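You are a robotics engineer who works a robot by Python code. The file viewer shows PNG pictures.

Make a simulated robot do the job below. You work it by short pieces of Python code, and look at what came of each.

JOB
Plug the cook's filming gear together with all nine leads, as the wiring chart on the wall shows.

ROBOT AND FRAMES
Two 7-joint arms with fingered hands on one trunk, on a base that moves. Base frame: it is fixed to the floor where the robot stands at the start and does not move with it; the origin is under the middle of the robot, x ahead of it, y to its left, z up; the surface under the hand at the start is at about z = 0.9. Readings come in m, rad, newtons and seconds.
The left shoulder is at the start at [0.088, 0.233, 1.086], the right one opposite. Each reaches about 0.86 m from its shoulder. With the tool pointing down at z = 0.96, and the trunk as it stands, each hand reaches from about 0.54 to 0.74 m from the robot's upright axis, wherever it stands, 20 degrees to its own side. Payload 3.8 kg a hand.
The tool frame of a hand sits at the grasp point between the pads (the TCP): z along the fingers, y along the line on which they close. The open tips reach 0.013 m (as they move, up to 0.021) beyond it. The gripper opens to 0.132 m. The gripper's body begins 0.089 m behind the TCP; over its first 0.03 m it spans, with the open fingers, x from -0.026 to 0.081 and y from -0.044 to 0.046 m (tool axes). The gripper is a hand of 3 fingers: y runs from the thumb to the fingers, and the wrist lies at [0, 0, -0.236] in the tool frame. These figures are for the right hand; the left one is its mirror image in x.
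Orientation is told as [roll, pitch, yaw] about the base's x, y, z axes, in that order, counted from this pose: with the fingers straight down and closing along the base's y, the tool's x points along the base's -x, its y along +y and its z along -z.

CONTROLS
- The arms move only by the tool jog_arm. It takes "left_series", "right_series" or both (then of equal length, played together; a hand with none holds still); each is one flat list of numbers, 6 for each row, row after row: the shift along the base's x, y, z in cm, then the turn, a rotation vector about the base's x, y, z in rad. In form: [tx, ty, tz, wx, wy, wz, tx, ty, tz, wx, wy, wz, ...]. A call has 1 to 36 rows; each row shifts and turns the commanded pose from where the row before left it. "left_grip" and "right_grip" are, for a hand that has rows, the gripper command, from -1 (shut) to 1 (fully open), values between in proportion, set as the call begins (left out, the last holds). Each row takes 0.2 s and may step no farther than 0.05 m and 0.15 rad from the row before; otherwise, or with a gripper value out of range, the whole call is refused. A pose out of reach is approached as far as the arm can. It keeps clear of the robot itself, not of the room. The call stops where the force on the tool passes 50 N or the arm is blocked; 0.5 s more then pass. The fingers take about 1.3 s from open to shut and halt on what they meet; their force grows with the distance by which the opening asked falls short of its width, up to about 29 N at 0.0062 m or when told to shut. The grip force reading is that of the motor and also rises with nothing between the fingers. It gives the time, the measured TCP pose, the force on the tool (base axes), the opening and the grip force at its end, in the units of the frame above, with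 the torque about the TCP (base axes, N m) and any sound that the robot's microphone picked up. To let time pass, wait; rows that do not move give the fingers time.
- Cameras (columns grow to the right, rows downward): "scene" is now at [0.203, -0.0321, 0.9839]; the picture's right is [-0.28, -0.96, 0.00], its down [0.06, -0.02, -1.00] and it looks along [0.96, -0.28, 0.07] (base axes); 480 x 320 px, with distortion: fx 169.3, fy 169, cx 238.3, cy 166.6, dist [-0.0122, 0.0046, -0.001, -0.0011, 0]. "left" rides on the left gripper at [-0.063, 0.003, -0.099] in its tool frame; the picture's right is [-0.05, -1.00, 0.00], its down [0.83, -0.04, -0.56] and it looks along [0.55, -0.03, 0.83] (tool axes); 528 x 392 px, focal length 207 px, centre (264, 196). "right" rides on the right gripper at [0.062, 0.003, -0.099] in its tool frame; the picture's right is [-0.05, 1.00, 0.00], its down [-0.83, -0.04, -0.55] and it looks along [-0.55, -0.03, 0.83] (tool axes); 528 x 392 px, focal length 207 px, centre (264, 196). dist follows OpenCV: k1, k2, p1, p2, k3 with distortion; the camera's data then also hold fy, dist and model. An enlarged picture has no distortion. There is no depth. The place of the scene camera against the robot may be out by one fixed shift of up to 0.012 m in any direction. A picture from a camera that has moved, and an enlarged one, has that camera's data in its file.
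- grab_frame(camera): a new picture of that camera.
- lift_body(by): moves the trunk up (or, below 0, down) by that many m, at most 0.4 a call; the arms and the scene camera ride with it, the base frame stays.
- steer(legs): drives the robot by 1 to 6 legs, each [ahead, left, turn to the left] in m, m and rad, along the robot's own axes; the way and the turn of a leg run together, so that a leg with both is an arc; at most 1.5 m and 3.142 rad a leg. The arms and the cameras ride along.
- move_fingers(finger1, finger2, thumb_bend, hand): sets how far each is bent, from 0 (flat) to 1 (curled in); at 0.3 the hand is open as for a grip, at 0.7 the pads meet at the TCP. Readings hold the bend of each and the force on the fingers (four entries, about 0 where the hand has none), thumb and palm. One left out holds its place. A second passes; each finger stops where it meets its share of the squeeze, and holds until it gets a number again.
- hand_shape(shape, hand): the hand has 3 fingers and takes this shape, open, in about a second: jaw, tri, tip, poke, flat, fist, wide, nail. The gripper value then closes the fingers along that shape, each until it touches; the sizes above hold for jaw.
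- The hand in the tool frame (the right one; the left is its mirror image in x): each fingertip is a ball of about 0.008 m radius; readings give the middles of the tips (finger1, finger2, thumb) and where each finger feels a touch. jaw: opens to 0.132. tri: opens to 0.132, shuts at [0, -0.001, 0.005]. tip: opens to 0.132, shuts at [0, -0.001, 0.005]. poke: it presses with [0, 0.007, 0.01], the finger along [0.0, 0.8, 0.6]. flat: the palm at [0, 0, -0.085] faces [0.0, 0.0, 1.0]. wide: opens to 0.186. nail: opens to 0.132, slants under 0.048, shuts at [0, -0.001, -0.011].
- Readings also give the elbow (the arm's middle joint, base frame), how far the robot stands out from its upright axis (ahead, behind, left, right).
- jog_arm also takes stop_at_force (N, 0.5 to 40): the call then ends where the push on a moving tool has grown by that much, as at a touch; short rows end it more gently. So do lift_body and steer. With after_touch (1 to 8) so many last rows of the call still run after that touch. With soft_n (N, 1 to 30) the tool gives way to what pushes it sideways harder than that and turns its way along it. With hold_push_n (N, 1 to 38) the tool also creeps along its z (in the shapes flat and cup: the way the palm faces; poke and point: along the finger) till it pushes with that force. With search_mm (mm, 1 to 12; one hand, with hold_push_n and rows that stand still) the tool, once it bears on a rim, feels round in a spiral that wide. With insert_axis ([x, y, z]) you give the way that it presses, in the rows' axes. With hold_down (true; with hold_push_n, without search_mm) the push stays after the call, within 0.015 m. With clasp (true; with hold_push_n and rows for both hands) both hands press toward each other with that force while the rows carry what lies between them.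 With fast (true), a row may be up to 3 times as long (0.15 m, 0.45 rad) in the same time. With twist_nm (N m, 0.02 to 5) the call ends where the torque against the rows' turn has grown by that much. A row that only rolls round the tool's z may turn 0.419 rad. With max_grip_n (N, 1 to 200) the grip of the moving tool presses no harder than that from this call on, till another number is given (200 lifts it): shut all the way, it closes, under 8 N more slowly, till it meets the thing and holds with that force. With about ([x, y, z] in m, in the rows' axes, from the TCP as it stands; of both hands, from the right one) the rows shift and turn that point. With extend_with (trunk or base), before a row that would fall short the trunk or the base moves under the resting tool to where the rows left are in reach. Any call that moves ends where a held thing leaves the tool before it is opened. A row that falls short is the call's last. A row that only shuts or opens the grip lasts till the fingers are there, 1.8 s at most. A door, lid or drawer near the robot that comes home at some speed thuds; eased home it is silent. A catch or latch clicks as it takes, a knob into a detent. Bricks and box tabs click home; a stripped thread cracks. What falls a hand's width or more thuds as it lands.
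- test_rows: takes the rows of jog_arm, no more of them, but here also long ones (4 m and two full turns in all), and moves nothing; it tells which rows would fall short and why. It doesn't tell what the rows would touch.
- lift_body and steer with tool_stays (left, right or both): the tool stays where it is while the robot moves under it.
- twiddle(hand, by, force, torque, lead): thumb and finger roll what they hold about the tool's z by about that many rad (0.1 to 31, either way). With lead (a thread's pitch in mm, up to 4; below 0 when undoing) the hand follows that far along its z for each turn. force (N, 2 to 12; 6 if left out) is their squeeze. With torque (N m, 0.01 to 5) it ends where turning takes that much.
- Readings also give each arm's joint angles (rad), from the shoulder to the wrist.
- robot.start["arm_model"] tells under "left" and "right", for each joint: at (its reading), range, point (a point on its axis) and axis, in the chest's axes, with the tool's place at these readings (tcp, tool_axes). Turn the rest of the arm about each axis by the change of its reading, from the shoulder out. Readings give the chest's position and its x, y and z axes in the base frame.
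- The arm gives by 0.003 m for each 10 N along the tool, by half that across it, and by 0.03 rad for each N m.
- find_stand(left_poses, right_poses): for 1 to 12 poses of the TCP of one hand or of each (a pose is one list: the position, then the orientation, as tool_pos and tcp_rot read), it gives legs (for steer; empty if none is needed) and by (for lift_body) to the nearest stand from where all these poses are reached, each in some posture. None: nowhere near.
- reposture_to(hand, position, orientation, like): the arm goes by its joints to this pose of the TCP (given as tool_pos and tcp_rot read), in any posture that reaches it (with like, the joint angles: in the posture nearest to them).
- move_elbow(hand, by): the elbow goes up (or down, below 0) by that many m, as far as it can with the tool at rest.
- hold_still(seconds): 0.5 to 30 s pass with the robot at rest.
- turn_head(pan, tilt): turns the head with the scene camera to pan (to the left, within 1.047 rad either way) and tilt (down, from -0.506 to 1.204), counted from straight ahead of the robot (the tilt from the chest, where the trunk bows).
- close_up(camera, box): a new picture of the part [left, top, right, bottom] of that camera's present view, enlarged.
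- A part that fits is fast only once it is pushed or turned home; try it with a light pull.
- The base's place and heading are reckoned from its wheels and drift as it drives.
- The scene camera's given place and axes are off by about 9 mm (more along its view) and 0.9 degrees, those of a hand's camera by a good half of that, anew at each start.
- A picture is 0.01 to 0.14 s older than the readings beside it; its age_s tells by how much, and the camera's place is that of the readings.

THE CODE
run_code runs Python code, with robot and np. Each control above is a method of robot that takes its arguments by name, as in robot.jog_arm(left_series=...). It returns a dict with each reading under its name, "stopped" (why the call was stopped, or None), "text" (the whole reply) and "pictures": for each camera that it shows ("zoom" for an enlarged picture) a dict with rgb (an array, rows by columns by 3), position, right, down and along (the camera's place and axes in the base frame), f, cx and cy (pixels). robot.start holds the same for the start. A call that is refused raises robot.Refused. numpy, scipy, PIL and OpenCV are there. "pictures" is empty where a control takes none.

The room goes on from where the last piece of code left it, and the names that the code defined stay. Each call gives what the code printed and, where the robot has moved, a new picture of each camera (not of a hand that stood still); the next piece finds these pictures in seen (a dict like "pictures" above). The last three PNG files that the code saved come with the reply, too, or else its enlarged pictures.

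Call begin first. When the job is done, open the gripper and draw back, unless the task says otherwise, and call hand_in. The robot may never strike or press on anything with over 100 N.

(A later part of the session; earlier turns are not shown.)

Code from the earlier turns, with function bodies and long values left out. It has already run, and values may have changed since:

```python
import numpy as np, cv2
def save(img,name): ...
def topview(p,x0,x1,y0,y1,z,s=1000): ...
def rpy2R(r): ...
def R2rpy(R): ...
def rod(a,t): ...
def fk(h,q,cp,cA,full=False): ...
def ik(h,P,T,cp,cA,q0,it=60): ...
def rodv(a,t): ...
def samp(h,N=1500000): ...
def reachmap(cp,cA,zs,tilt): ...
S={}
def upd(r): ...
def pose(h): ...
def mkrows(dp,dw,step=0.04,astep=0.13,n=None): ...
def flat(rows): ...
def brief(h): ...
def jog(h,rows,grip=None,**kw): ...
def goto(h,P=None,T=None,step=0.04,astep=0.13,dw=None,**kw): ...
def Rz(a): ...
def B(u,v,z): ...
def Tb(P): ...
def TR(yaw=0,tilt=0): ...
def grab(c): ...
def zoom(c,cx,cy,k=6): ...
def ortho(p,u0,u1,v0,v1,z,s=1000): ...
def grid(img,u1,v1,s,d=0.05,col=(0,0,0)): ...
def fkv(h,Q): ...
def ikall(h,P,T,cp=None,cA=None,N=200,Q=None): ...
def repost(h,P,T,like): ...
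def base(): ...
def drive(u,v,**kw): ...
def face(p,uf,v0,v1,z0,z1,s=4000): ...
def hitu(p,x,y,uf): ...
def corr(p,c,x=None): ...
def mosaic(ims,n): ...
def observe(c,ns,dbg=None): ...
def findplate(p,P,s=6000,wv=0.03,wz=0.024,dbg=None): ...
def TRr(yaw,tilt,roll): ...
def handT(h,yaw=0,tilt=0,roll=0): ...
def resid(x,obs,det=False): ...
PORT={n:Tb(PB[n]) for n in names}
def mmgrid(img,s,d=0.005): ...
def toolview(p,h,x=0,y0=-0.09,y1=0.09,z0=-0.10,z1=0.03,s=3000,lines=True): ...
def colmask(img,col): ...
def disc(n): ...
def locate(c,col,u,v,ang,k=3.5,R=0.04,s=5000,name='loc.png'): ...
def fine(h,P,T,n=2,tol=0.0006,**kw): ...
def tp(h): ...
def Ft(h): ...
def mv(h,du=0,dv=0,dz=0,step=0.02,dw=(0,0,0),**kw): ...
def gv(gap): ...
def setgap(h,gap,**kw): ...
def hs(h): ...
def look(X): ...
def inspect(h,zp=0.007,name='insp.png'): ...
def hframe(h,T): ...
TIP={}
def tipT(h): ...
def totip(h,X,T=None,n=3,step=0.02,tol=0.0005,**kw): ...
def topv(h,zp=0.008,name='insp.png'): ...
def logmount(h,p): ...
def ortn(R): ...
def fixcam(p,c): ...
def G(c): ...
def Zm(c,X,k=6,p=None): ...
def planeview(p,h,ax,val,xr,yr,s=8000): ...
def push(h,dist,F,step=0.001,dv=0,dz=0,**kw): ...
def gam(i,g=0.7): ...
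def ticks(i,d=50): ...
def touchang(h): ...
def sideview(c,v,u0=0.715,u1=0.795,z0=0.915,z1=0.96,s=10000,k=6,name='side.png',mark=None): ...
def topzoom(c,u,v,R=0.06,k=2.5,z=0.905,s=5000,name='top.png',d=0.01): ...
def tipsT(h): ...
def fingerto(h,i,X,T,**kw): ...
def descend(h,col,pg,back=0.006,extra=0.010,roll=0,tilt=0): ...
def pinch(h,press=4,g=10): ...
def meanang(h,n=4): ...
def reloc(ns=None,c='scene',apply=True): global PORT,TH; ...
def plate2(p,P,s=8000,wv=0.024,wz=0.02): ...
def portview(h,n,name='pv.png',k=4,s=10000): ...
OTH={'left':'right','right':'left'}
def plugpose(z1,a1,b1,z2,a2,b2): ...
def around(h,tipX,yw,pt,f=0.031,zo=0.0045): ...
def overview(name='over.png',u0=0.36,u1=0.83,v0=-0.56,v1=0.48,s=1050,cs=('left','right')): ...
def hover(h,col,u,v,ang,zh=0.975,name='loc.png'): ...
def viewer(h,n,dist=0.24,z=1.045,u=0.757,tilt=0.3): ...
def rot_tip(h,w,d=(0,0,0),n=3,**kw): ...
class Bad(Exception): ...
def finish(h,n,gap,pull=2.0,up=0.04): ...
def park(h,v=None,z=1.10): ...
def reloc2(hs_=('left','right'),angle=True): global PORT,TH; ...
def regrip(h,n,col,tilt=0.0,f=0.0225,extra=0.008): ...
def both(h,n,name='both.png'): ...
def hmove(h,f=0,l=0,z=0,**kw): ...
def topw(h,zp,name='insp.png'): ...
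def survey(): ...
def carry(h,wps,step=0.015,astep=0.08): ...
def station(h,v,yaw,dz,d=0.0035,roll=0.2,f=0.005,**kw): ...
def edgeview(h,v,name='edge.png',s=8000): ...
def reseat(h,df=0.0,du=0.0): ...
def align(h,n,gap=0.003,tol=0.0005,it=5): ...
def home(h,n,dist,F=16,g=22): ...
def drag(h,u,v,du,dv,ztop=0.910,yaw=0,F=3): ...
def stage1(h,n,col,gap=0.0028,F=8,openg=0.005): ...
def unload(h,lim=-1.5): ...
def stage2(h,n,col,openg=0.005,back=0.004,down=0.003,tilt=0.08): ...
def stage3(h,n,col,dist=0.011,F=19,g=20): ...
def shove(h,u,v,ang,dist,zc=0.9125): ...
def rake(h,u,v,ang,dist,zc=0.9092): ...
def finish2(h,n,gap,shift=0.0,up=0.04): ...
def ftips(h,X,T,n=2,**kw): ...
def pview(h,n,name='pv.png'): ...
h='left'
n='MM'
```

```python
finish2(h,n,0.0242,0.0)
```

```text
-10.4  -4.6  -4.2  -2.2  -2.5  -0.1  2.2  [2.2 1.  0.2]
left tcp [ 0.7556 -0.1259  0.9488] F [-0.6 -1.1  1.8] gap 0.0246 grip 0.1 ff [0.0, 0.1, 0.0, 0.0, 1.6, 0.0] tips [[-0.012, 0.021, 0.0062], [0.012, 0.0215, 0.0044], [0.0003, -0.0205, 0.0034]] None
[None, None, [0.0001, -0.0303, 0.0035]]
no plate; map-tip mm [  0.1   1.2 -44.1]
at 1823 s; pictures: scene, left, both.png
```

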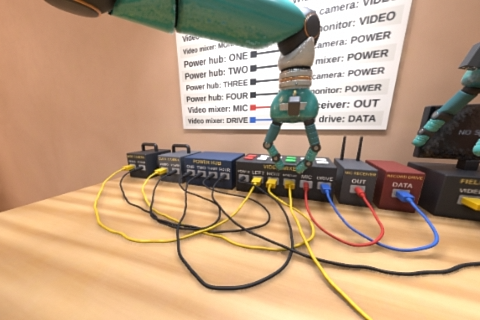

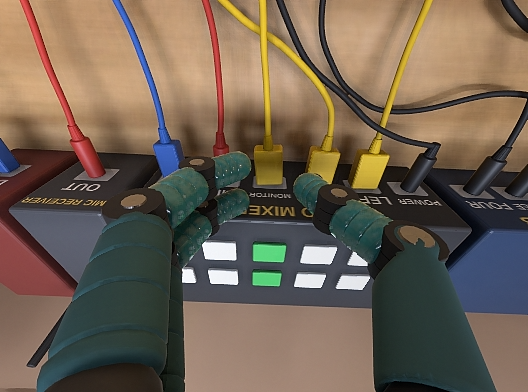

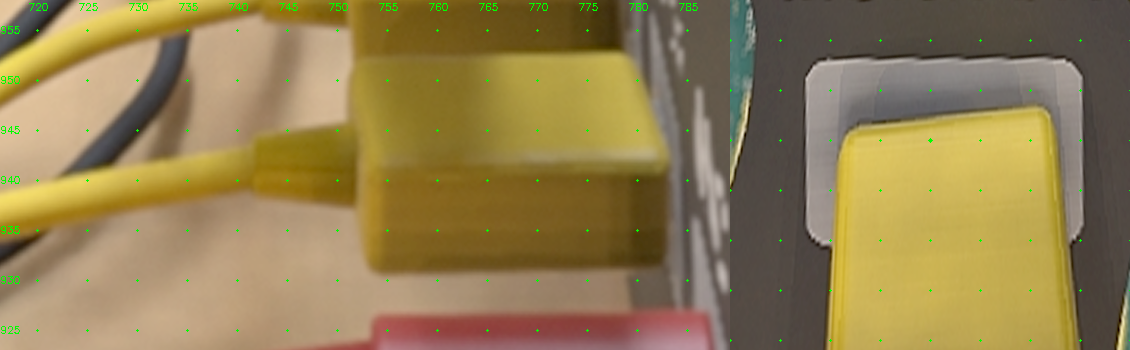

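```python
goto('right',B(0.68,-0.38,1.09),handT('right',0.7)); park('right')
goto('left',B(0.70,-0.08,1.05),handT('left',-0.4)); setgap('left',0.07); setgap('right',0.07)
def gapview(h,ns,s=8000):
    ims=[]
    for nn in ns:
        z=Zm(h,B(*(PORT[nn]+[-0.012,0,0.004])),6)
        im=gam(ortho(z,PORT[nn][0]-0.036,PORT[nn][0]+0.008,PORT[nn][1]-0.019,PORT[nn][1]+0.019,0.945,s)).copy()
        cv2.putText(im,nn,(4,im.shape[0]-6),0,0.7,(0,255,0),2); ims.append(im)
    return ims
goto('left',B(0.779,-0.02,1.06),handT('left',-np.pi/2,0.0)); upd(robot.hold_still(seconds=0.5)); print(Tb(G('left')['position']))
I=gapview('left',['MP','ML','MR','MM','MMIC'])
goto('left',B(0.779,-0.15,1.06),handT('left',-np.pi/2,0.0)); upd(robot.hold_still(seconds=0.5)); brief('left')
I+=gapview('left',['MD','OUT','DATA'])
goto('left',B(0.70,0.0,1.09),handT('left',-0.8))
goto('right',B(0.70,-0.34,1.07),handT('right',-np.pi/2)); goto('right',B(0.772,-0.34,1.06),handT('right',-np.pi/2)); upd(robot.hold_still(seconds=0.5)); print(Tb(G('right')['position']))
I+=gapview('right',['FV','FP'])
goto('right',B(0.68,-0.38,1.09),handT('right',-0.8))
save(mosaic(I,5),'gaps.png')
```

```text
[0.7757 0.0424 1.1572]
left p [ 0.715  -0.3243  1.06  ] rot [-0.003, -0.001, 1.282] F [0.2, -0.8, 0.1] gap 0.0699 q [1.95, 0.22, -1.281, 0.152, 1.618, -1.73, -2.803] stop None
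[ 0.7778 -0.284   1.1497]
at 1844 s; pictures: scene, right, left, gaps.png
```

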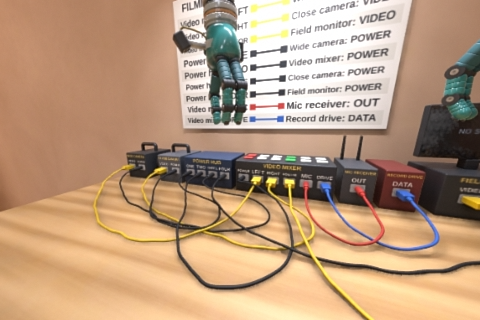

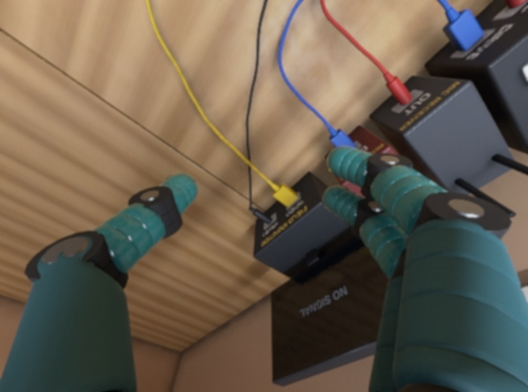

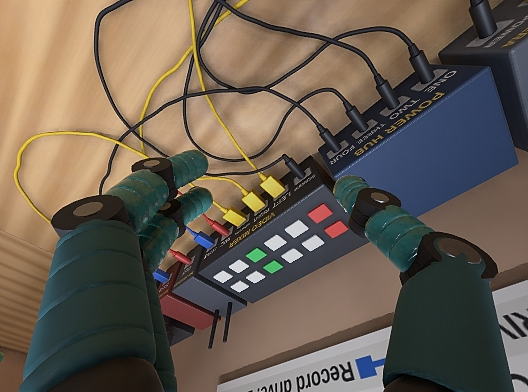

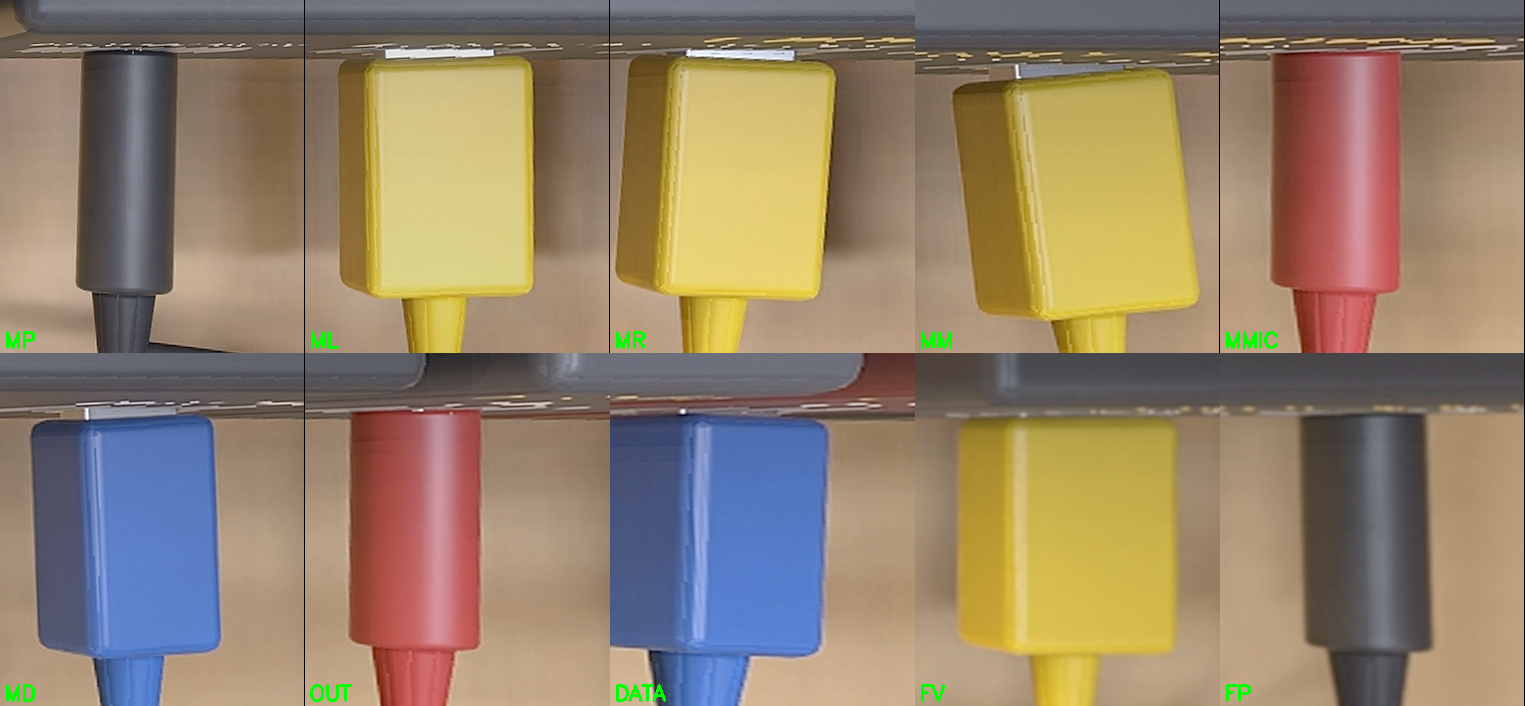

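```python
upd(robot.hand_shape(shape='jaw',hand='left')); upd(robot.hand_shape(shape='jaw',hand='right'))
goto('left',B(0.70,-0.105,1.02),handT('left',0)); goto('left',B(0.715,-0.105,1.0),handT('left',0)); upd(robot.hold_still(seconds=0.5))
def mixtop(h='left',v0=-0.19,v1=-0.03):
    z=Zm(h,B(0.755,(v0+v1)/2,0.945),2.0)
    img=grid(gam(ortho(z,0.70,0.795,v0,v1,0.9455,6000)),0.795,v1,6000,0.01,(0,255,0)); save(img,'top.png')
mixtop()
```

```text
at 1849 s; pictures: scene, right, left, top.png
```

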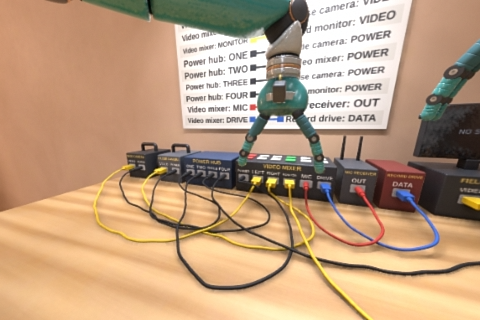

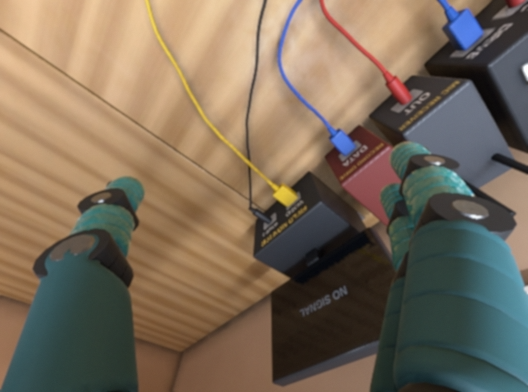

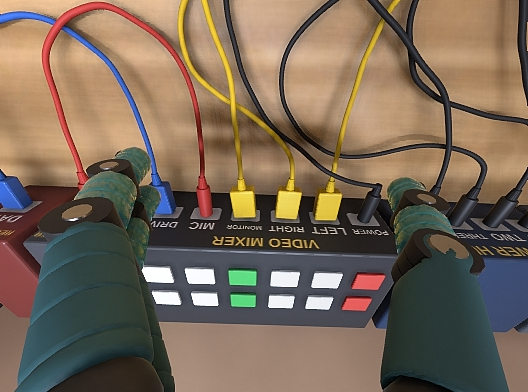

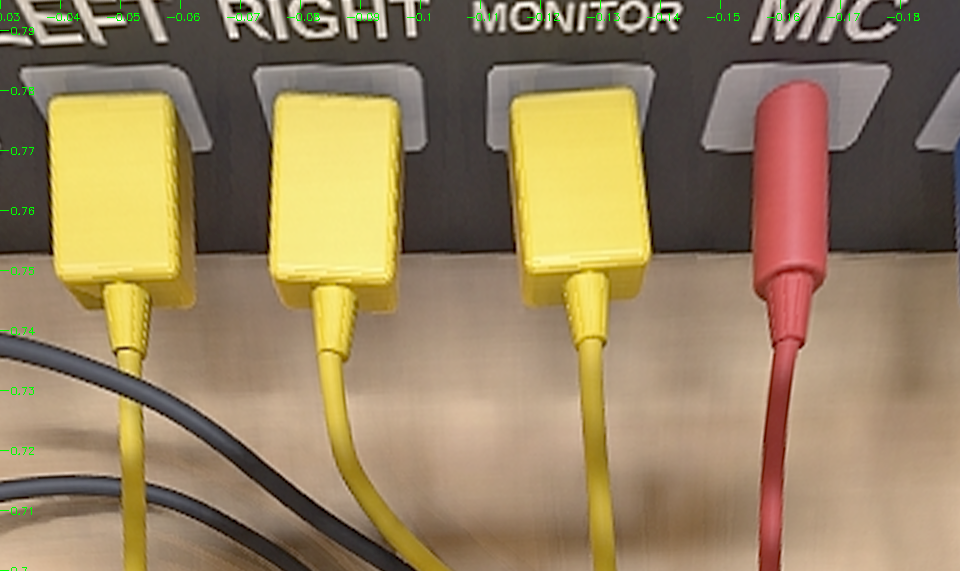

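```python
h='left'
def straddle(h,n,v,z=0.942,u=0.7385):
    Tp=handT(h,np.pi/2 if h=='left' else -np.pi/2)
    ftips(h,[u,v,0.968],Tp,stop_at_force=3)
    ftips(h,[u,v,0.955],Tp,n=2,stop_at_force=2.5)
    t=tipsT(h)[:2].mean(0)
    r=jog(h,mkrows(B(u-t[0],v-t[1],z-t[2]),[0,0,0],step=0.002),stop_at_force=2.0); upd(robot.hold_still(seconds=0.5)); print('straddle',bool(r['stopped']),tipsT(h)[:2].mean(0).round(4),Ft(h).round(1),S[h+'_finger forces'])
def sv(h,n):
    P=PORT[n]; return sideview(OTH[h],P[1],u0=P[0]-0.05,u1=P[0]+0.008,z0=P[2]-0.018,z1=P[2]+0.022,mark=tipsT(h)[:2].mean(0),name=None)
goto(h,B(0.66,-0.125,1.03),handT(h,np.pi/2))
upd(robot.move_fingers(finger1=0.22,finger2=0.22,thumb_bend=0.3,hand=h)); upd(robot.hold_still(seconds=0.5))
n='MM'
viewer('right',n,0.20)
straddle(h,n,-0.128)
a=sv(h,n); save(a,'pv.png')
```

```text
straddle False [ 0.739  -0.1271  0.9412] [ 0.4 -0.8 -0.2] [0.1, 0.1, 0.1, 0.0, 0.0, 0.0]
at 1866 s; pictures: scene, right, left, pv.png
```

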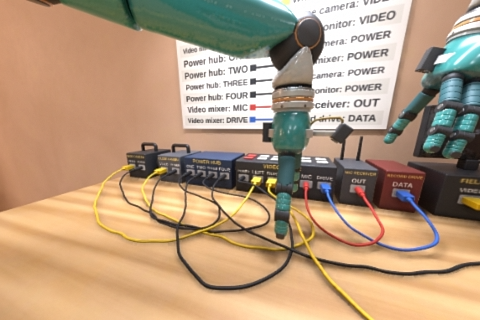

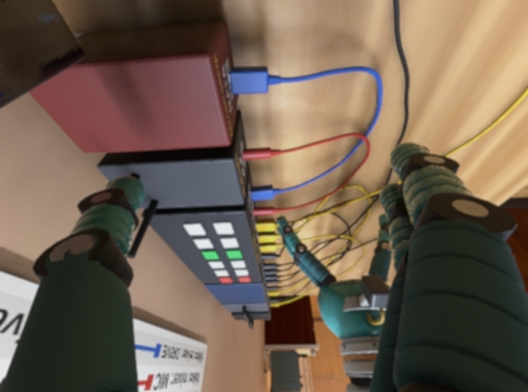

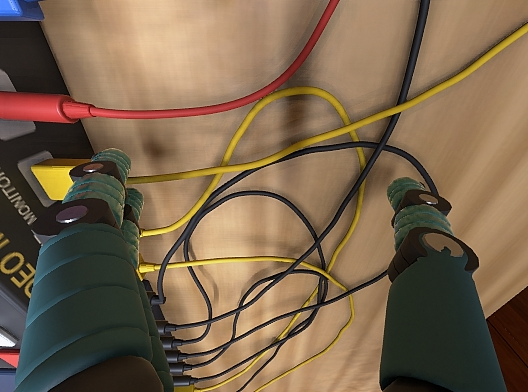

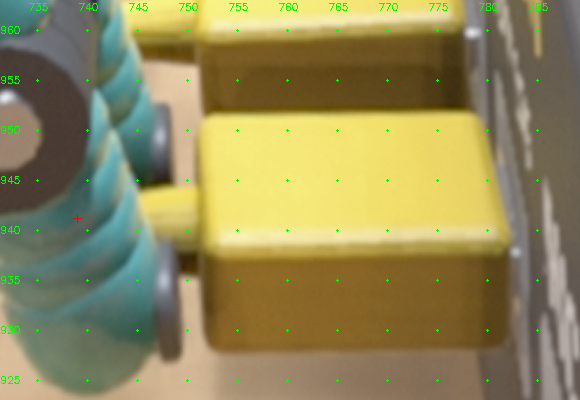

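```python
r=jog(h,mkrows(B(0,0.002,0),[0,0,0],step=0.0007),stop_at_force=2.0); print(tipsT(h)[:2].mean(0))
a=sv(h,n)
r=push(h,0.014,16); hs(h); print(tipsT(h)[:2].mean(0)); b=sv(h,n); save(np.hstack([a,b]),'pv.png')
```

```text
[ 0.7379 -0.1253  0.9416]
moved [10.   1.7 -0.7] F [-13.1   1.4   0.6] gap 0.138  []
left tcp [ 0.6655 -0.1245  0.9425] F [-13.1   1.4   0.6] gap 0.138 grip 7.1 ff [5.8, 7.9, 0.0, 0.1, 0.0, 0.0] tips [[-0.0117, 0.0767, 0.0044], [0.0123, 0.0766, 0.0037], [0.0001, -0.0747, 0.0032]] None
[ 0.7422 -0.1237  0.9382]
at 1870 s; pictures: scene, left, pv.png
```

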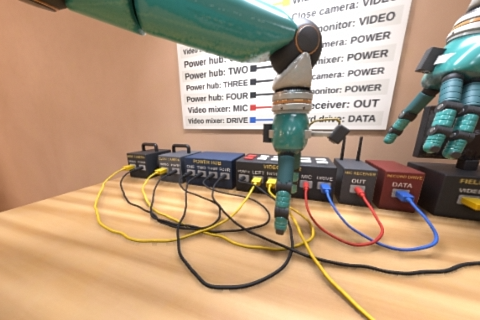

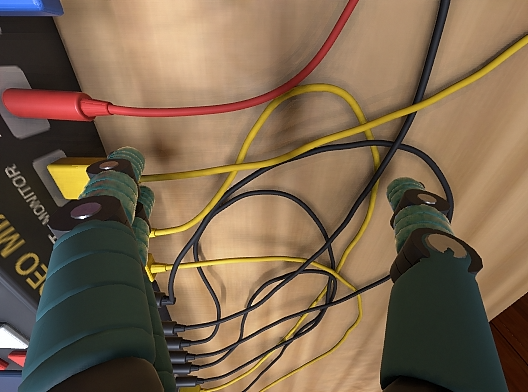

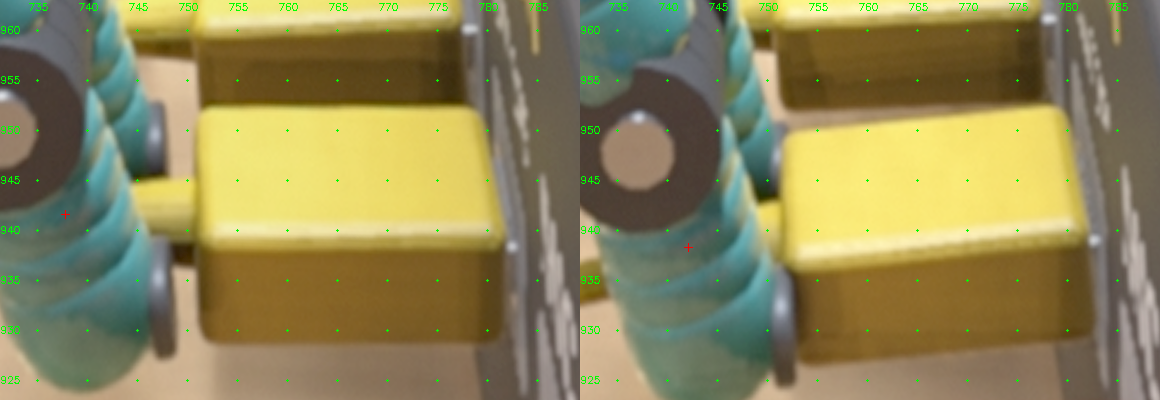

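```python
r=jog(h,mkrows(B(0.001,-0.001,0.003),[0,0,0],step=0.0008)); hs(h); print(tipsT(h)[:2].mean(0)); a=sv(h,n); save(a,'pv.png')
```

```text
left tcp [ 0.6662 -0.1244  0.9444] F [-12.3   1.   -0.5] gap 0.138 grip 6.2 ff [4.9, 7.2, 0.0, 0.0, 0.0, 0.0] tips [[-0.0116, 0.0771, 0.0035], [0.0123, 0.0767, 0.0049], [0.0001, -0.0747, 0.0032]] None
[ 0.7431 -0.1236  0.9395]
at 1871 s; pictures: scene, pv.png
```

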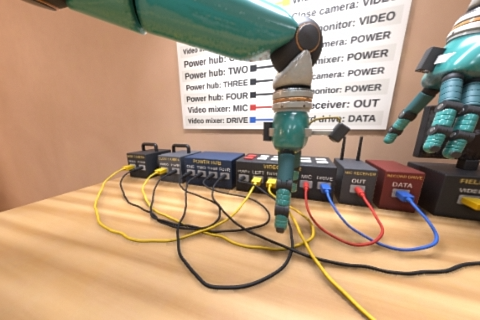

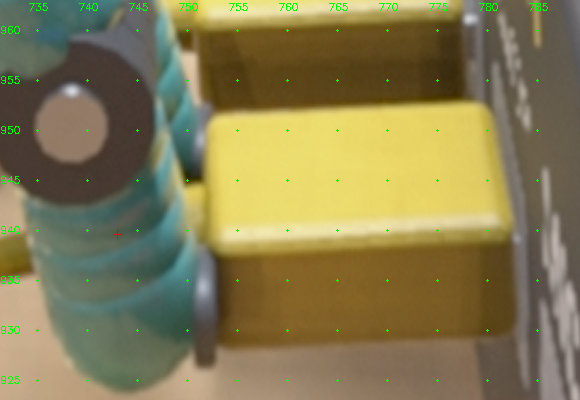

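```python
def unpress(h,back=0.012,dz=-0.0015):
    u0=tp(h)[0]; z0=tp(h)[2]; v0=tp(h)[1]
    for i in range(4):
        rem=u0-back-tp(h)[0]
        if rem>-0.0015: break
        jog(h,mkrows(B(rem,0,dz*rem/-back),[0,0,0],step=0.002))
    print('back',tipsT(h)[:2].mean(0).round(4),Ft(h).round(1),S[h+'_finger forces'])
    if max(S[h+'_finger forces'])>1.5: raise Bad('still touching')
    r=jog(h,mkrows(B(-0.001,0,0.028),[0,0,0],step=0.004),stop_at_force=3)
    if r['stopped']: raise Bad(r['stopped'])
def press(h,n,dv=0.0,F=15):
    if abs(dv)>0.0005: jog(h,mkrows(B(0,dv,0),[0,0,0],step=0.0007),stop_at_force=2.0)
    a=sv(h,n)
    r=push(h,0.008,5,dz=0.0)
    r=jog(h,mkrows(B(0.0085,0,0.0035),[0,0,0],step=0.0008),stop_at_force=F-4); print(r.get('heard'),Ft(h).round(1),S[h+'_finger forces'],tipsT(h)[:2].mean(0).round(4))
    b=sv(h,n); return a,b
unpress(h); upd(robot.hold_still(seconds=0.5)); c=sv(h,'MM')
n='MR'
upd(robot.move_fingers(finger1=0.22,finger2=0.22,thumb_bend=0.3,hand=h))
straddle(h,n,-0.0858); a=sv(h,n); save(np.hstack([c,a]),'pv.png')
```

```text
back [ 0.7363 -0.1248  0.9426] [ 0.2 -0.   0.3] [0.0, 0.0, 0.0, 0.0, 0.0, 0.0]
straddle False [ 0.7382 -0.0879  0.9434] [-0.  -0.6  0.5] [0.0, 0.0, 0.0, 0.0, 0.0, 0.0]
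at 1885 s; pictures: scene, left, pv.png
```

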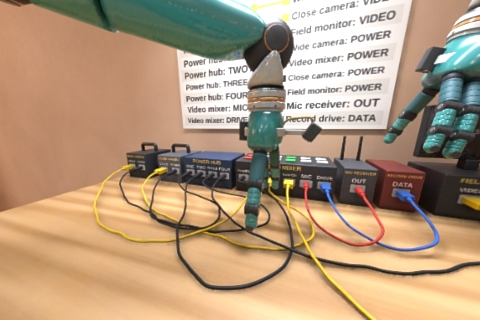

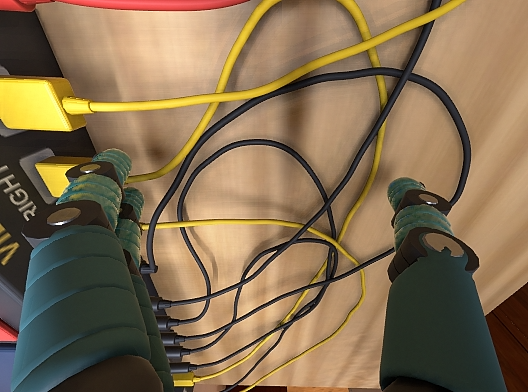

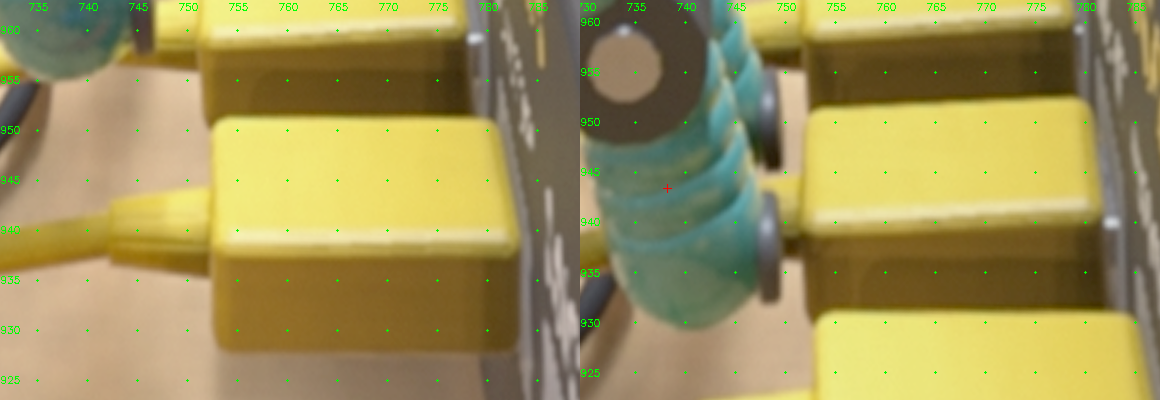

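```python
a,b=press(h,n,dv=0.001); save(np.hstack([a,b]),'pv.png')
```

```text
moved [ 4.  -0.3 -0.8] F [-2.9  0.5  1.2] gap 0.1421 stopped in row 8 (left hand): the force on the tool changed  []
None [-1.7  0.3 -0.5] [1.0, 0.9, 0.1, 0.0, 0.1, 0.0] [ 0.742  -0.0859  0.9418]
at 1889 s; pictures: scene, left, pv.png
```

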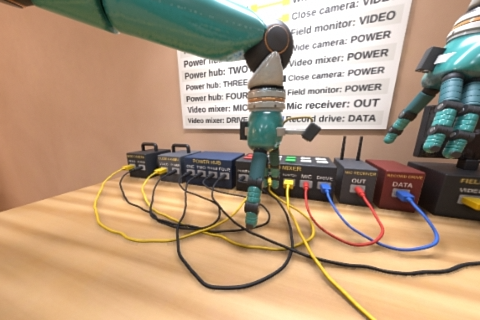

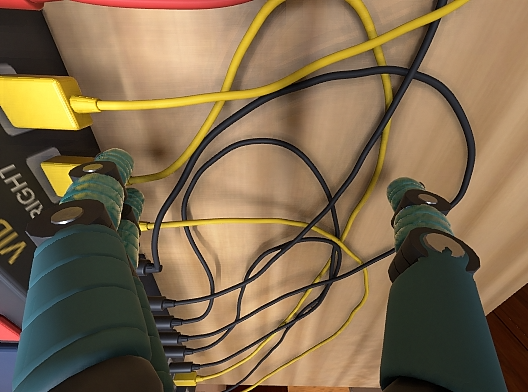

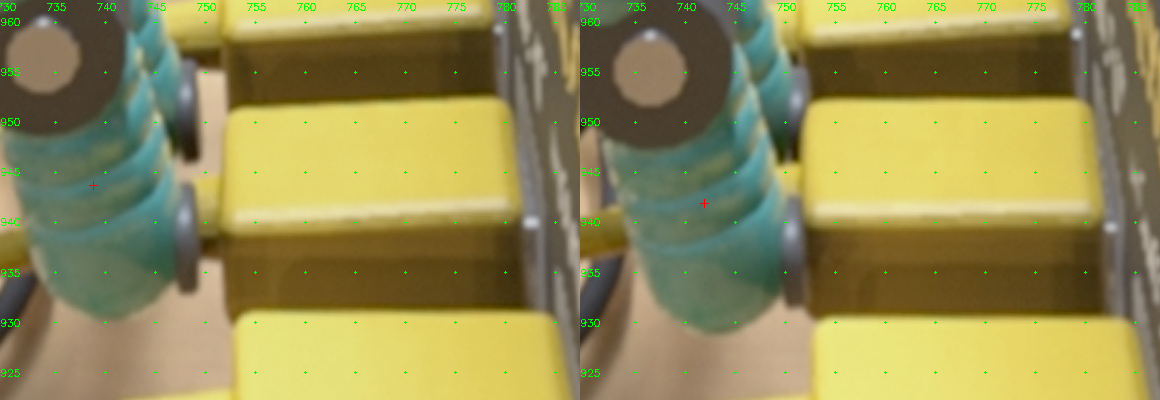

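```python
print(S['stopped'])
r=jog(h,mkrows(B(0.0095,0,0.003),[0,0,0],step=0.0008),stop_at_force=15); print(r['stopped'],r.get('heard'),Ft(h).round(1),S[h+'_finger forces'],tipsT(h)[:2].mean(0).round(4))
b=sv(h,n); save(b,'pv.png')
```

```text
stopped in row 2 (left hand): the held thing left the tool; the commanded pose is now the measured one
stopped in row 2 (left hand): the held thing left the tool; the commanded pose is now the measured one None [-4.1 -1.2 -0.2] [2.9, 0.6, 0.0, 0.1, 0.0, 0.0] [ 0.7426 -0.0874  0.9437]
at 1889 s; pictures: scene, pv.png
```

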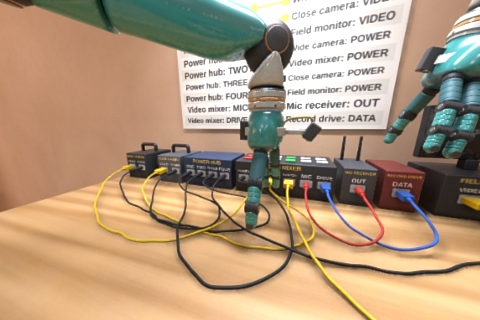

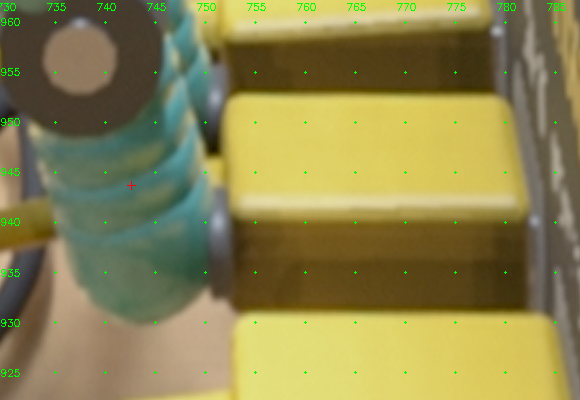

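```python
def press(h,n,dv=0.0,F=15,gap=0.003):
    a=sv(h,n)
    rows=mkrows(B(gap+0.002,dv,0),[0,0,0],step=0.001)+mkrows(B(0.0085,0,0.003),[0,0,0],step=0.001)
    r=jog(h,rows,stop_at_force=F); print(r['stopped'],r.get('heard'),Ft(h).round(1),S[h+'_finger forces'],tipsT(h)[:2].mean(0).round(4))
    b=sv(h,n); return a,b
for i in range(3):
    t=tipsT(h)[:2].mean(0)
    if t[0]<0.7395: break
    mv(h,0.7385-t[0],-0.0865-t[1],0.942-t[2],step=0.002)
print(tipsT(h)[:2].mean(0))
a,b=press(h,n); save(np.hstack([a,b]),'pv.png')
```

```text
[ 0.7384 -0.0866  0.9405]
None None [-9.8 -0.8  0.7] [4.2, 5.2, 0.0, 0.1, 0.0, 0.1] [ 0.7446 -0.0861  0.9422]
at 1895 s; pictures: scene, left, pv.png
```

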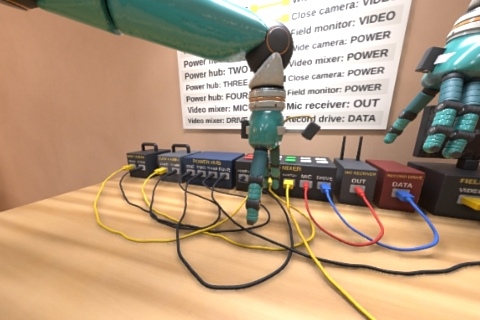

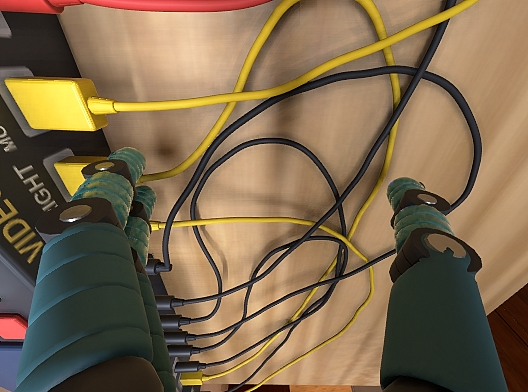

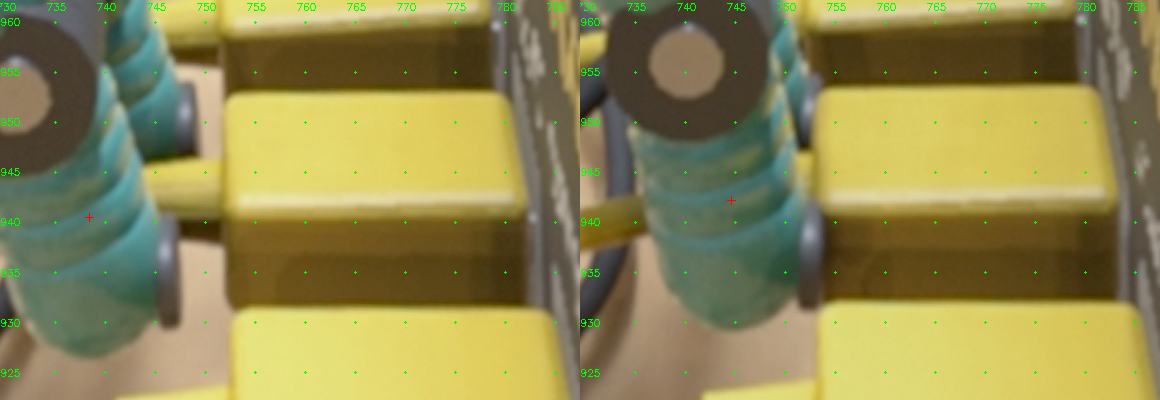

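```python
unpress(h,back=0.011,dz=-0.002); upd(robot.hold_still(seconds=0.5)); c=sv(h,'MR')
n='ML'
upd(robot.move_fingers(finger1=0.22,finger2=0.22,thumb_bend=0.3,hand=h))
straddle(h,n,-0.0497,z=0.9435,u=0.7395); a=sv(h,n); save(np.hstack([c,a]),'pv.png')
```

```text
back [ 0.738  -0.0875  0.943 ] [-0.6  0.5  0.6] [0.0, 0.0, 0.0, 0.1, 0.0, 0.1]
straddle False [ 0.738  -0.0472  0.9426] [ 1.3 -1.4  0. ] [0.0, 0.0, 0.0, 0.1, 0.0, 0.0]
at 1907 s; pictures: scene, left, pv.png
```

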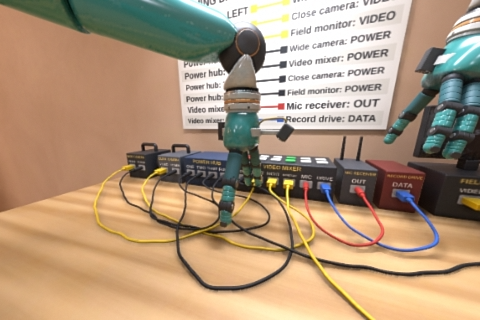

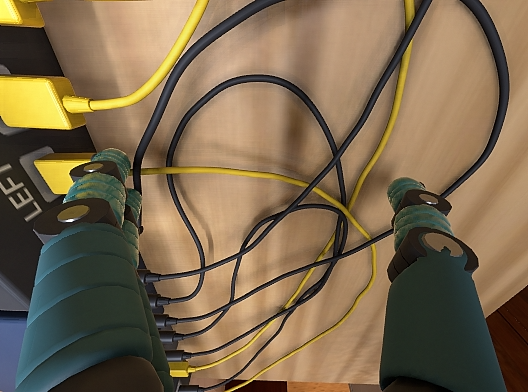

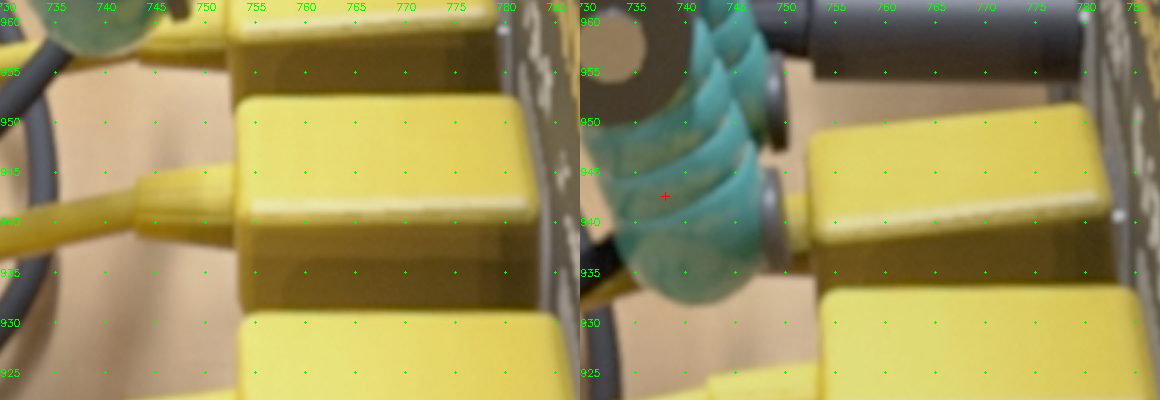

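```python
mv(h,0,-0.002,-0.0015,step=0.001); print(tipsT(h)[:2].mean(0))
a=sv(h,n)
rows=mkrows(B(0.0055,0,0),[0,0,0],step=0.001)+mkrows(B(0.0085,0,0.0045),[0,0,0],step=0.001)
r=jog(h,rows,stop_at_force=15); print(r['stopped'],r.get('heard'),Ft(h).round(1),S[h+'_finger forces'],tipsT(h)[:2].mean(0).round(4))
b=sv(h,n); save(np.hstack([a,b]),'pv.png')
```

```text
[ 0.739  -0.0492  0.9432]
None None [-13.6   1.5   2.5] [7.5, 6.3, 0.1, 0.0, 0.1, 0.1] [ 0.743  -0.0511  0.9428]
at 1912 s; pictures: scene, left, pv.png
```

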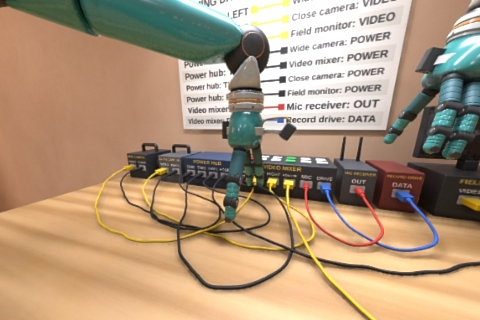

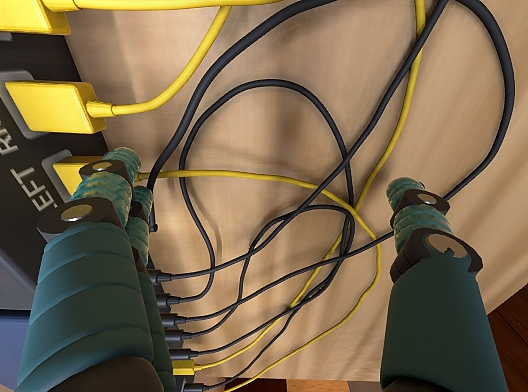

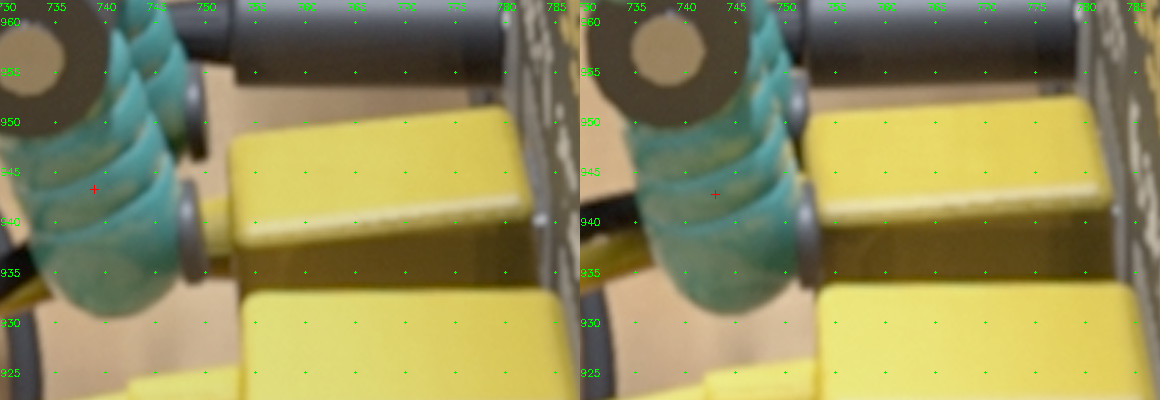

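```python
r=jog(h,mkrows(B(0.001,0.0008,0.002),[0,0,0],step=0.0008)); print(r['stopped'],Ft(h).round(1)); a=sv(h,n)
unpress(h,back=0.011,dz=-0.0015); upd(robot.hold_still(seconds=0.5)); c=sv(h,n); save(np.hstack([a,c]),'pv.png')
```

```text
None [-13.7   0.9   1.5]
back [ 0.7364 -0.0494  0.9462] [0.3 0.7 0.6] [0.1, 0.0, 0.1, 0.1, 0.0, 0.0]
at 1919 s; pictures: scene, left, pv.png
```

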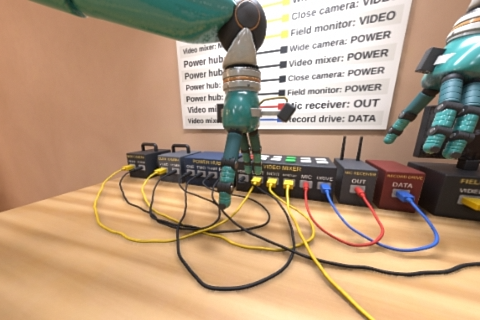

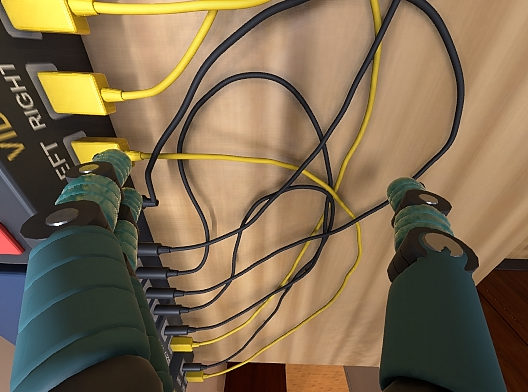

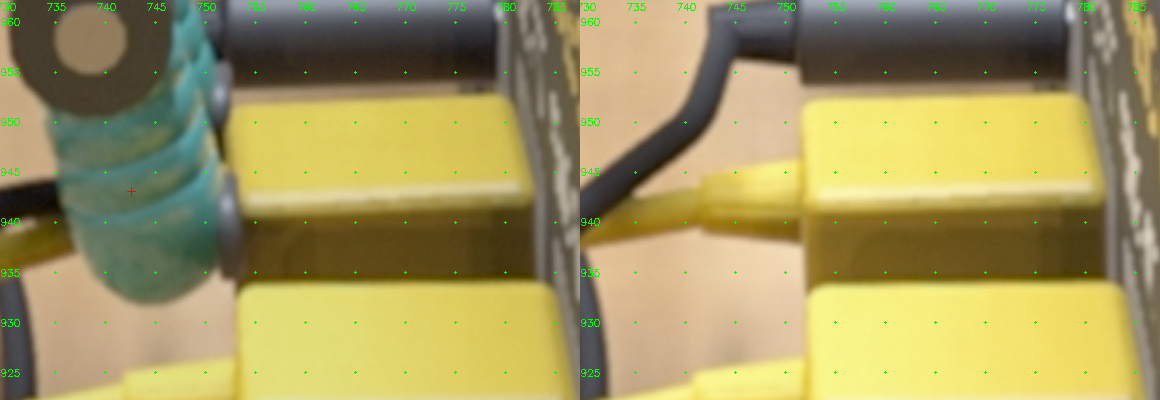

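```python
mv('left',-0.01,0,0.06); upd(robot.hand_shape(shape='jaw',hand='left')); goto('left',B(0.66,0.02,1.09),handT('left',0.7)); park('left')
goto('right',B(0.68,-0.36,1.09),handT('right',0.7)); park('right')
drive(0.15,-0.09)
h='right'
goto(h,B(0.70,-0.21,1.02),handT(h,0)); goto(h,B(0.715,-0.21,1.0),handT(h,0)); upd(robot.hold_still(seconds=0.5))
mixtop(h,-0.29,-0.13)
```

```text
base [ 0.1544 -0.0942  0.0001] None
at 1933 s; pictures: scene, right, left, top.png
```

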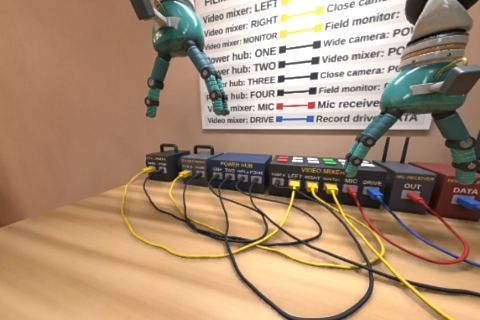

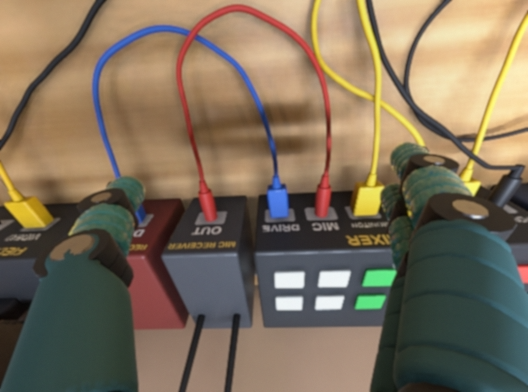

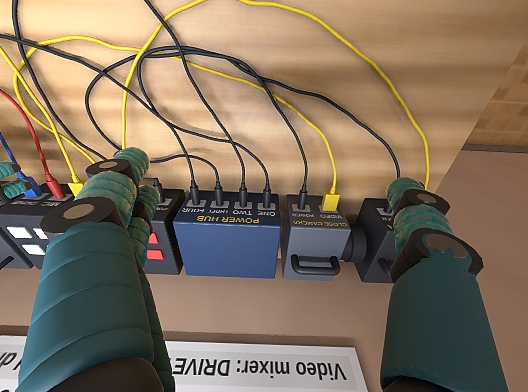

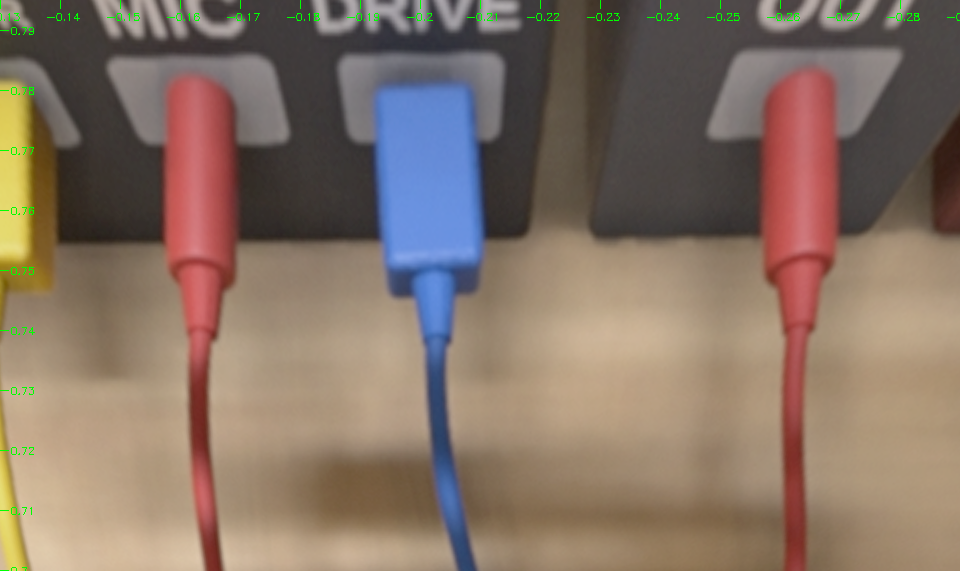

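```python
n='MD'; PORT[n]=np.array([0.7815,-0.2005,0.9402])
goto(h,B(0.66,-0.2,1.03),handT(h,-np.pi/2))
upd(robot.move_fingers(finger1=0.22,finger2=0.22,thumb_bend=0.3,hand=h)); upd(robot.hold_still(seconds=0.5))
viewer('left',n,0.22)
straddle(h,n,-0.2014,z=0.9415,u=0.739); a=sv(h,n)
look(B(0.745,-0.2,0.945)); upd(robot.hold_still(seconds=0.5)); P=PORT[n]
z=Zm('scene',B(P[0]-0.035,P[1],P[2]+0.008),6); img=gam(face(z,P[0]-0.034,P[1]-0.035,P[1]+0.035,P[2]-0.02,P[2]+0.03,8000))
save(mosaic([a,img],2),'pv.png')
```

```text
straddle False [ 0.7401 -0.2018  0.941 ] [-0.3  0.2 -0.5] [0.1, 0.0, 0.1, 0.0, 0.1, 0.0]
at 1951 s; pictures: scene, right, left, pv.png
```

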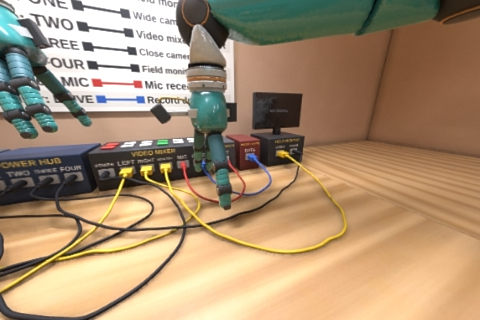

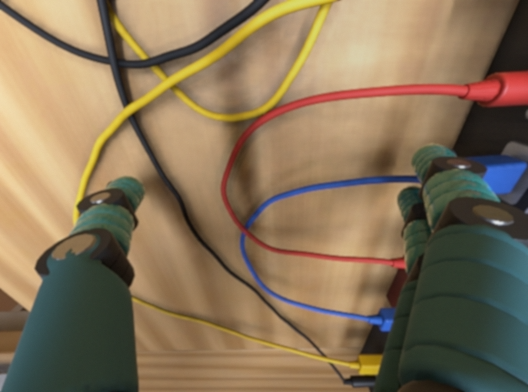

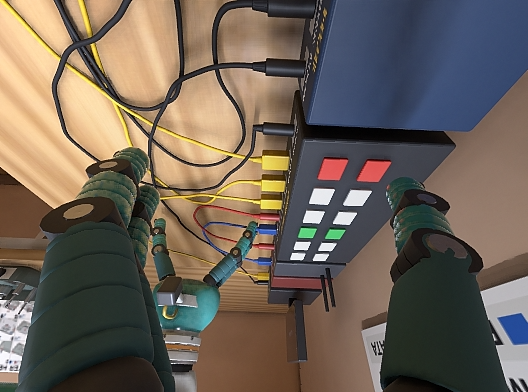

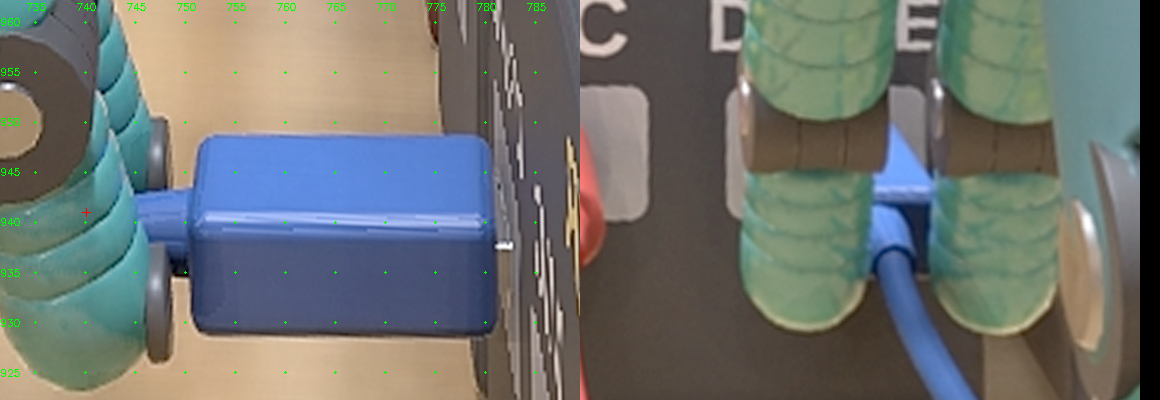

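```python
a,b=press(h,n,dv=0.001,F=15,gap=0.004); save(np.hstack([a,b]),'pv.png')
```

```text
None None [-12.    0.3  -0.1] [5.5, 7.2, 0.0, 0.0, 0.1, 0.0] [ 0.7453 -0.1984  0.9403]
at 1955 s; pictures: scene, right, pv.png
```

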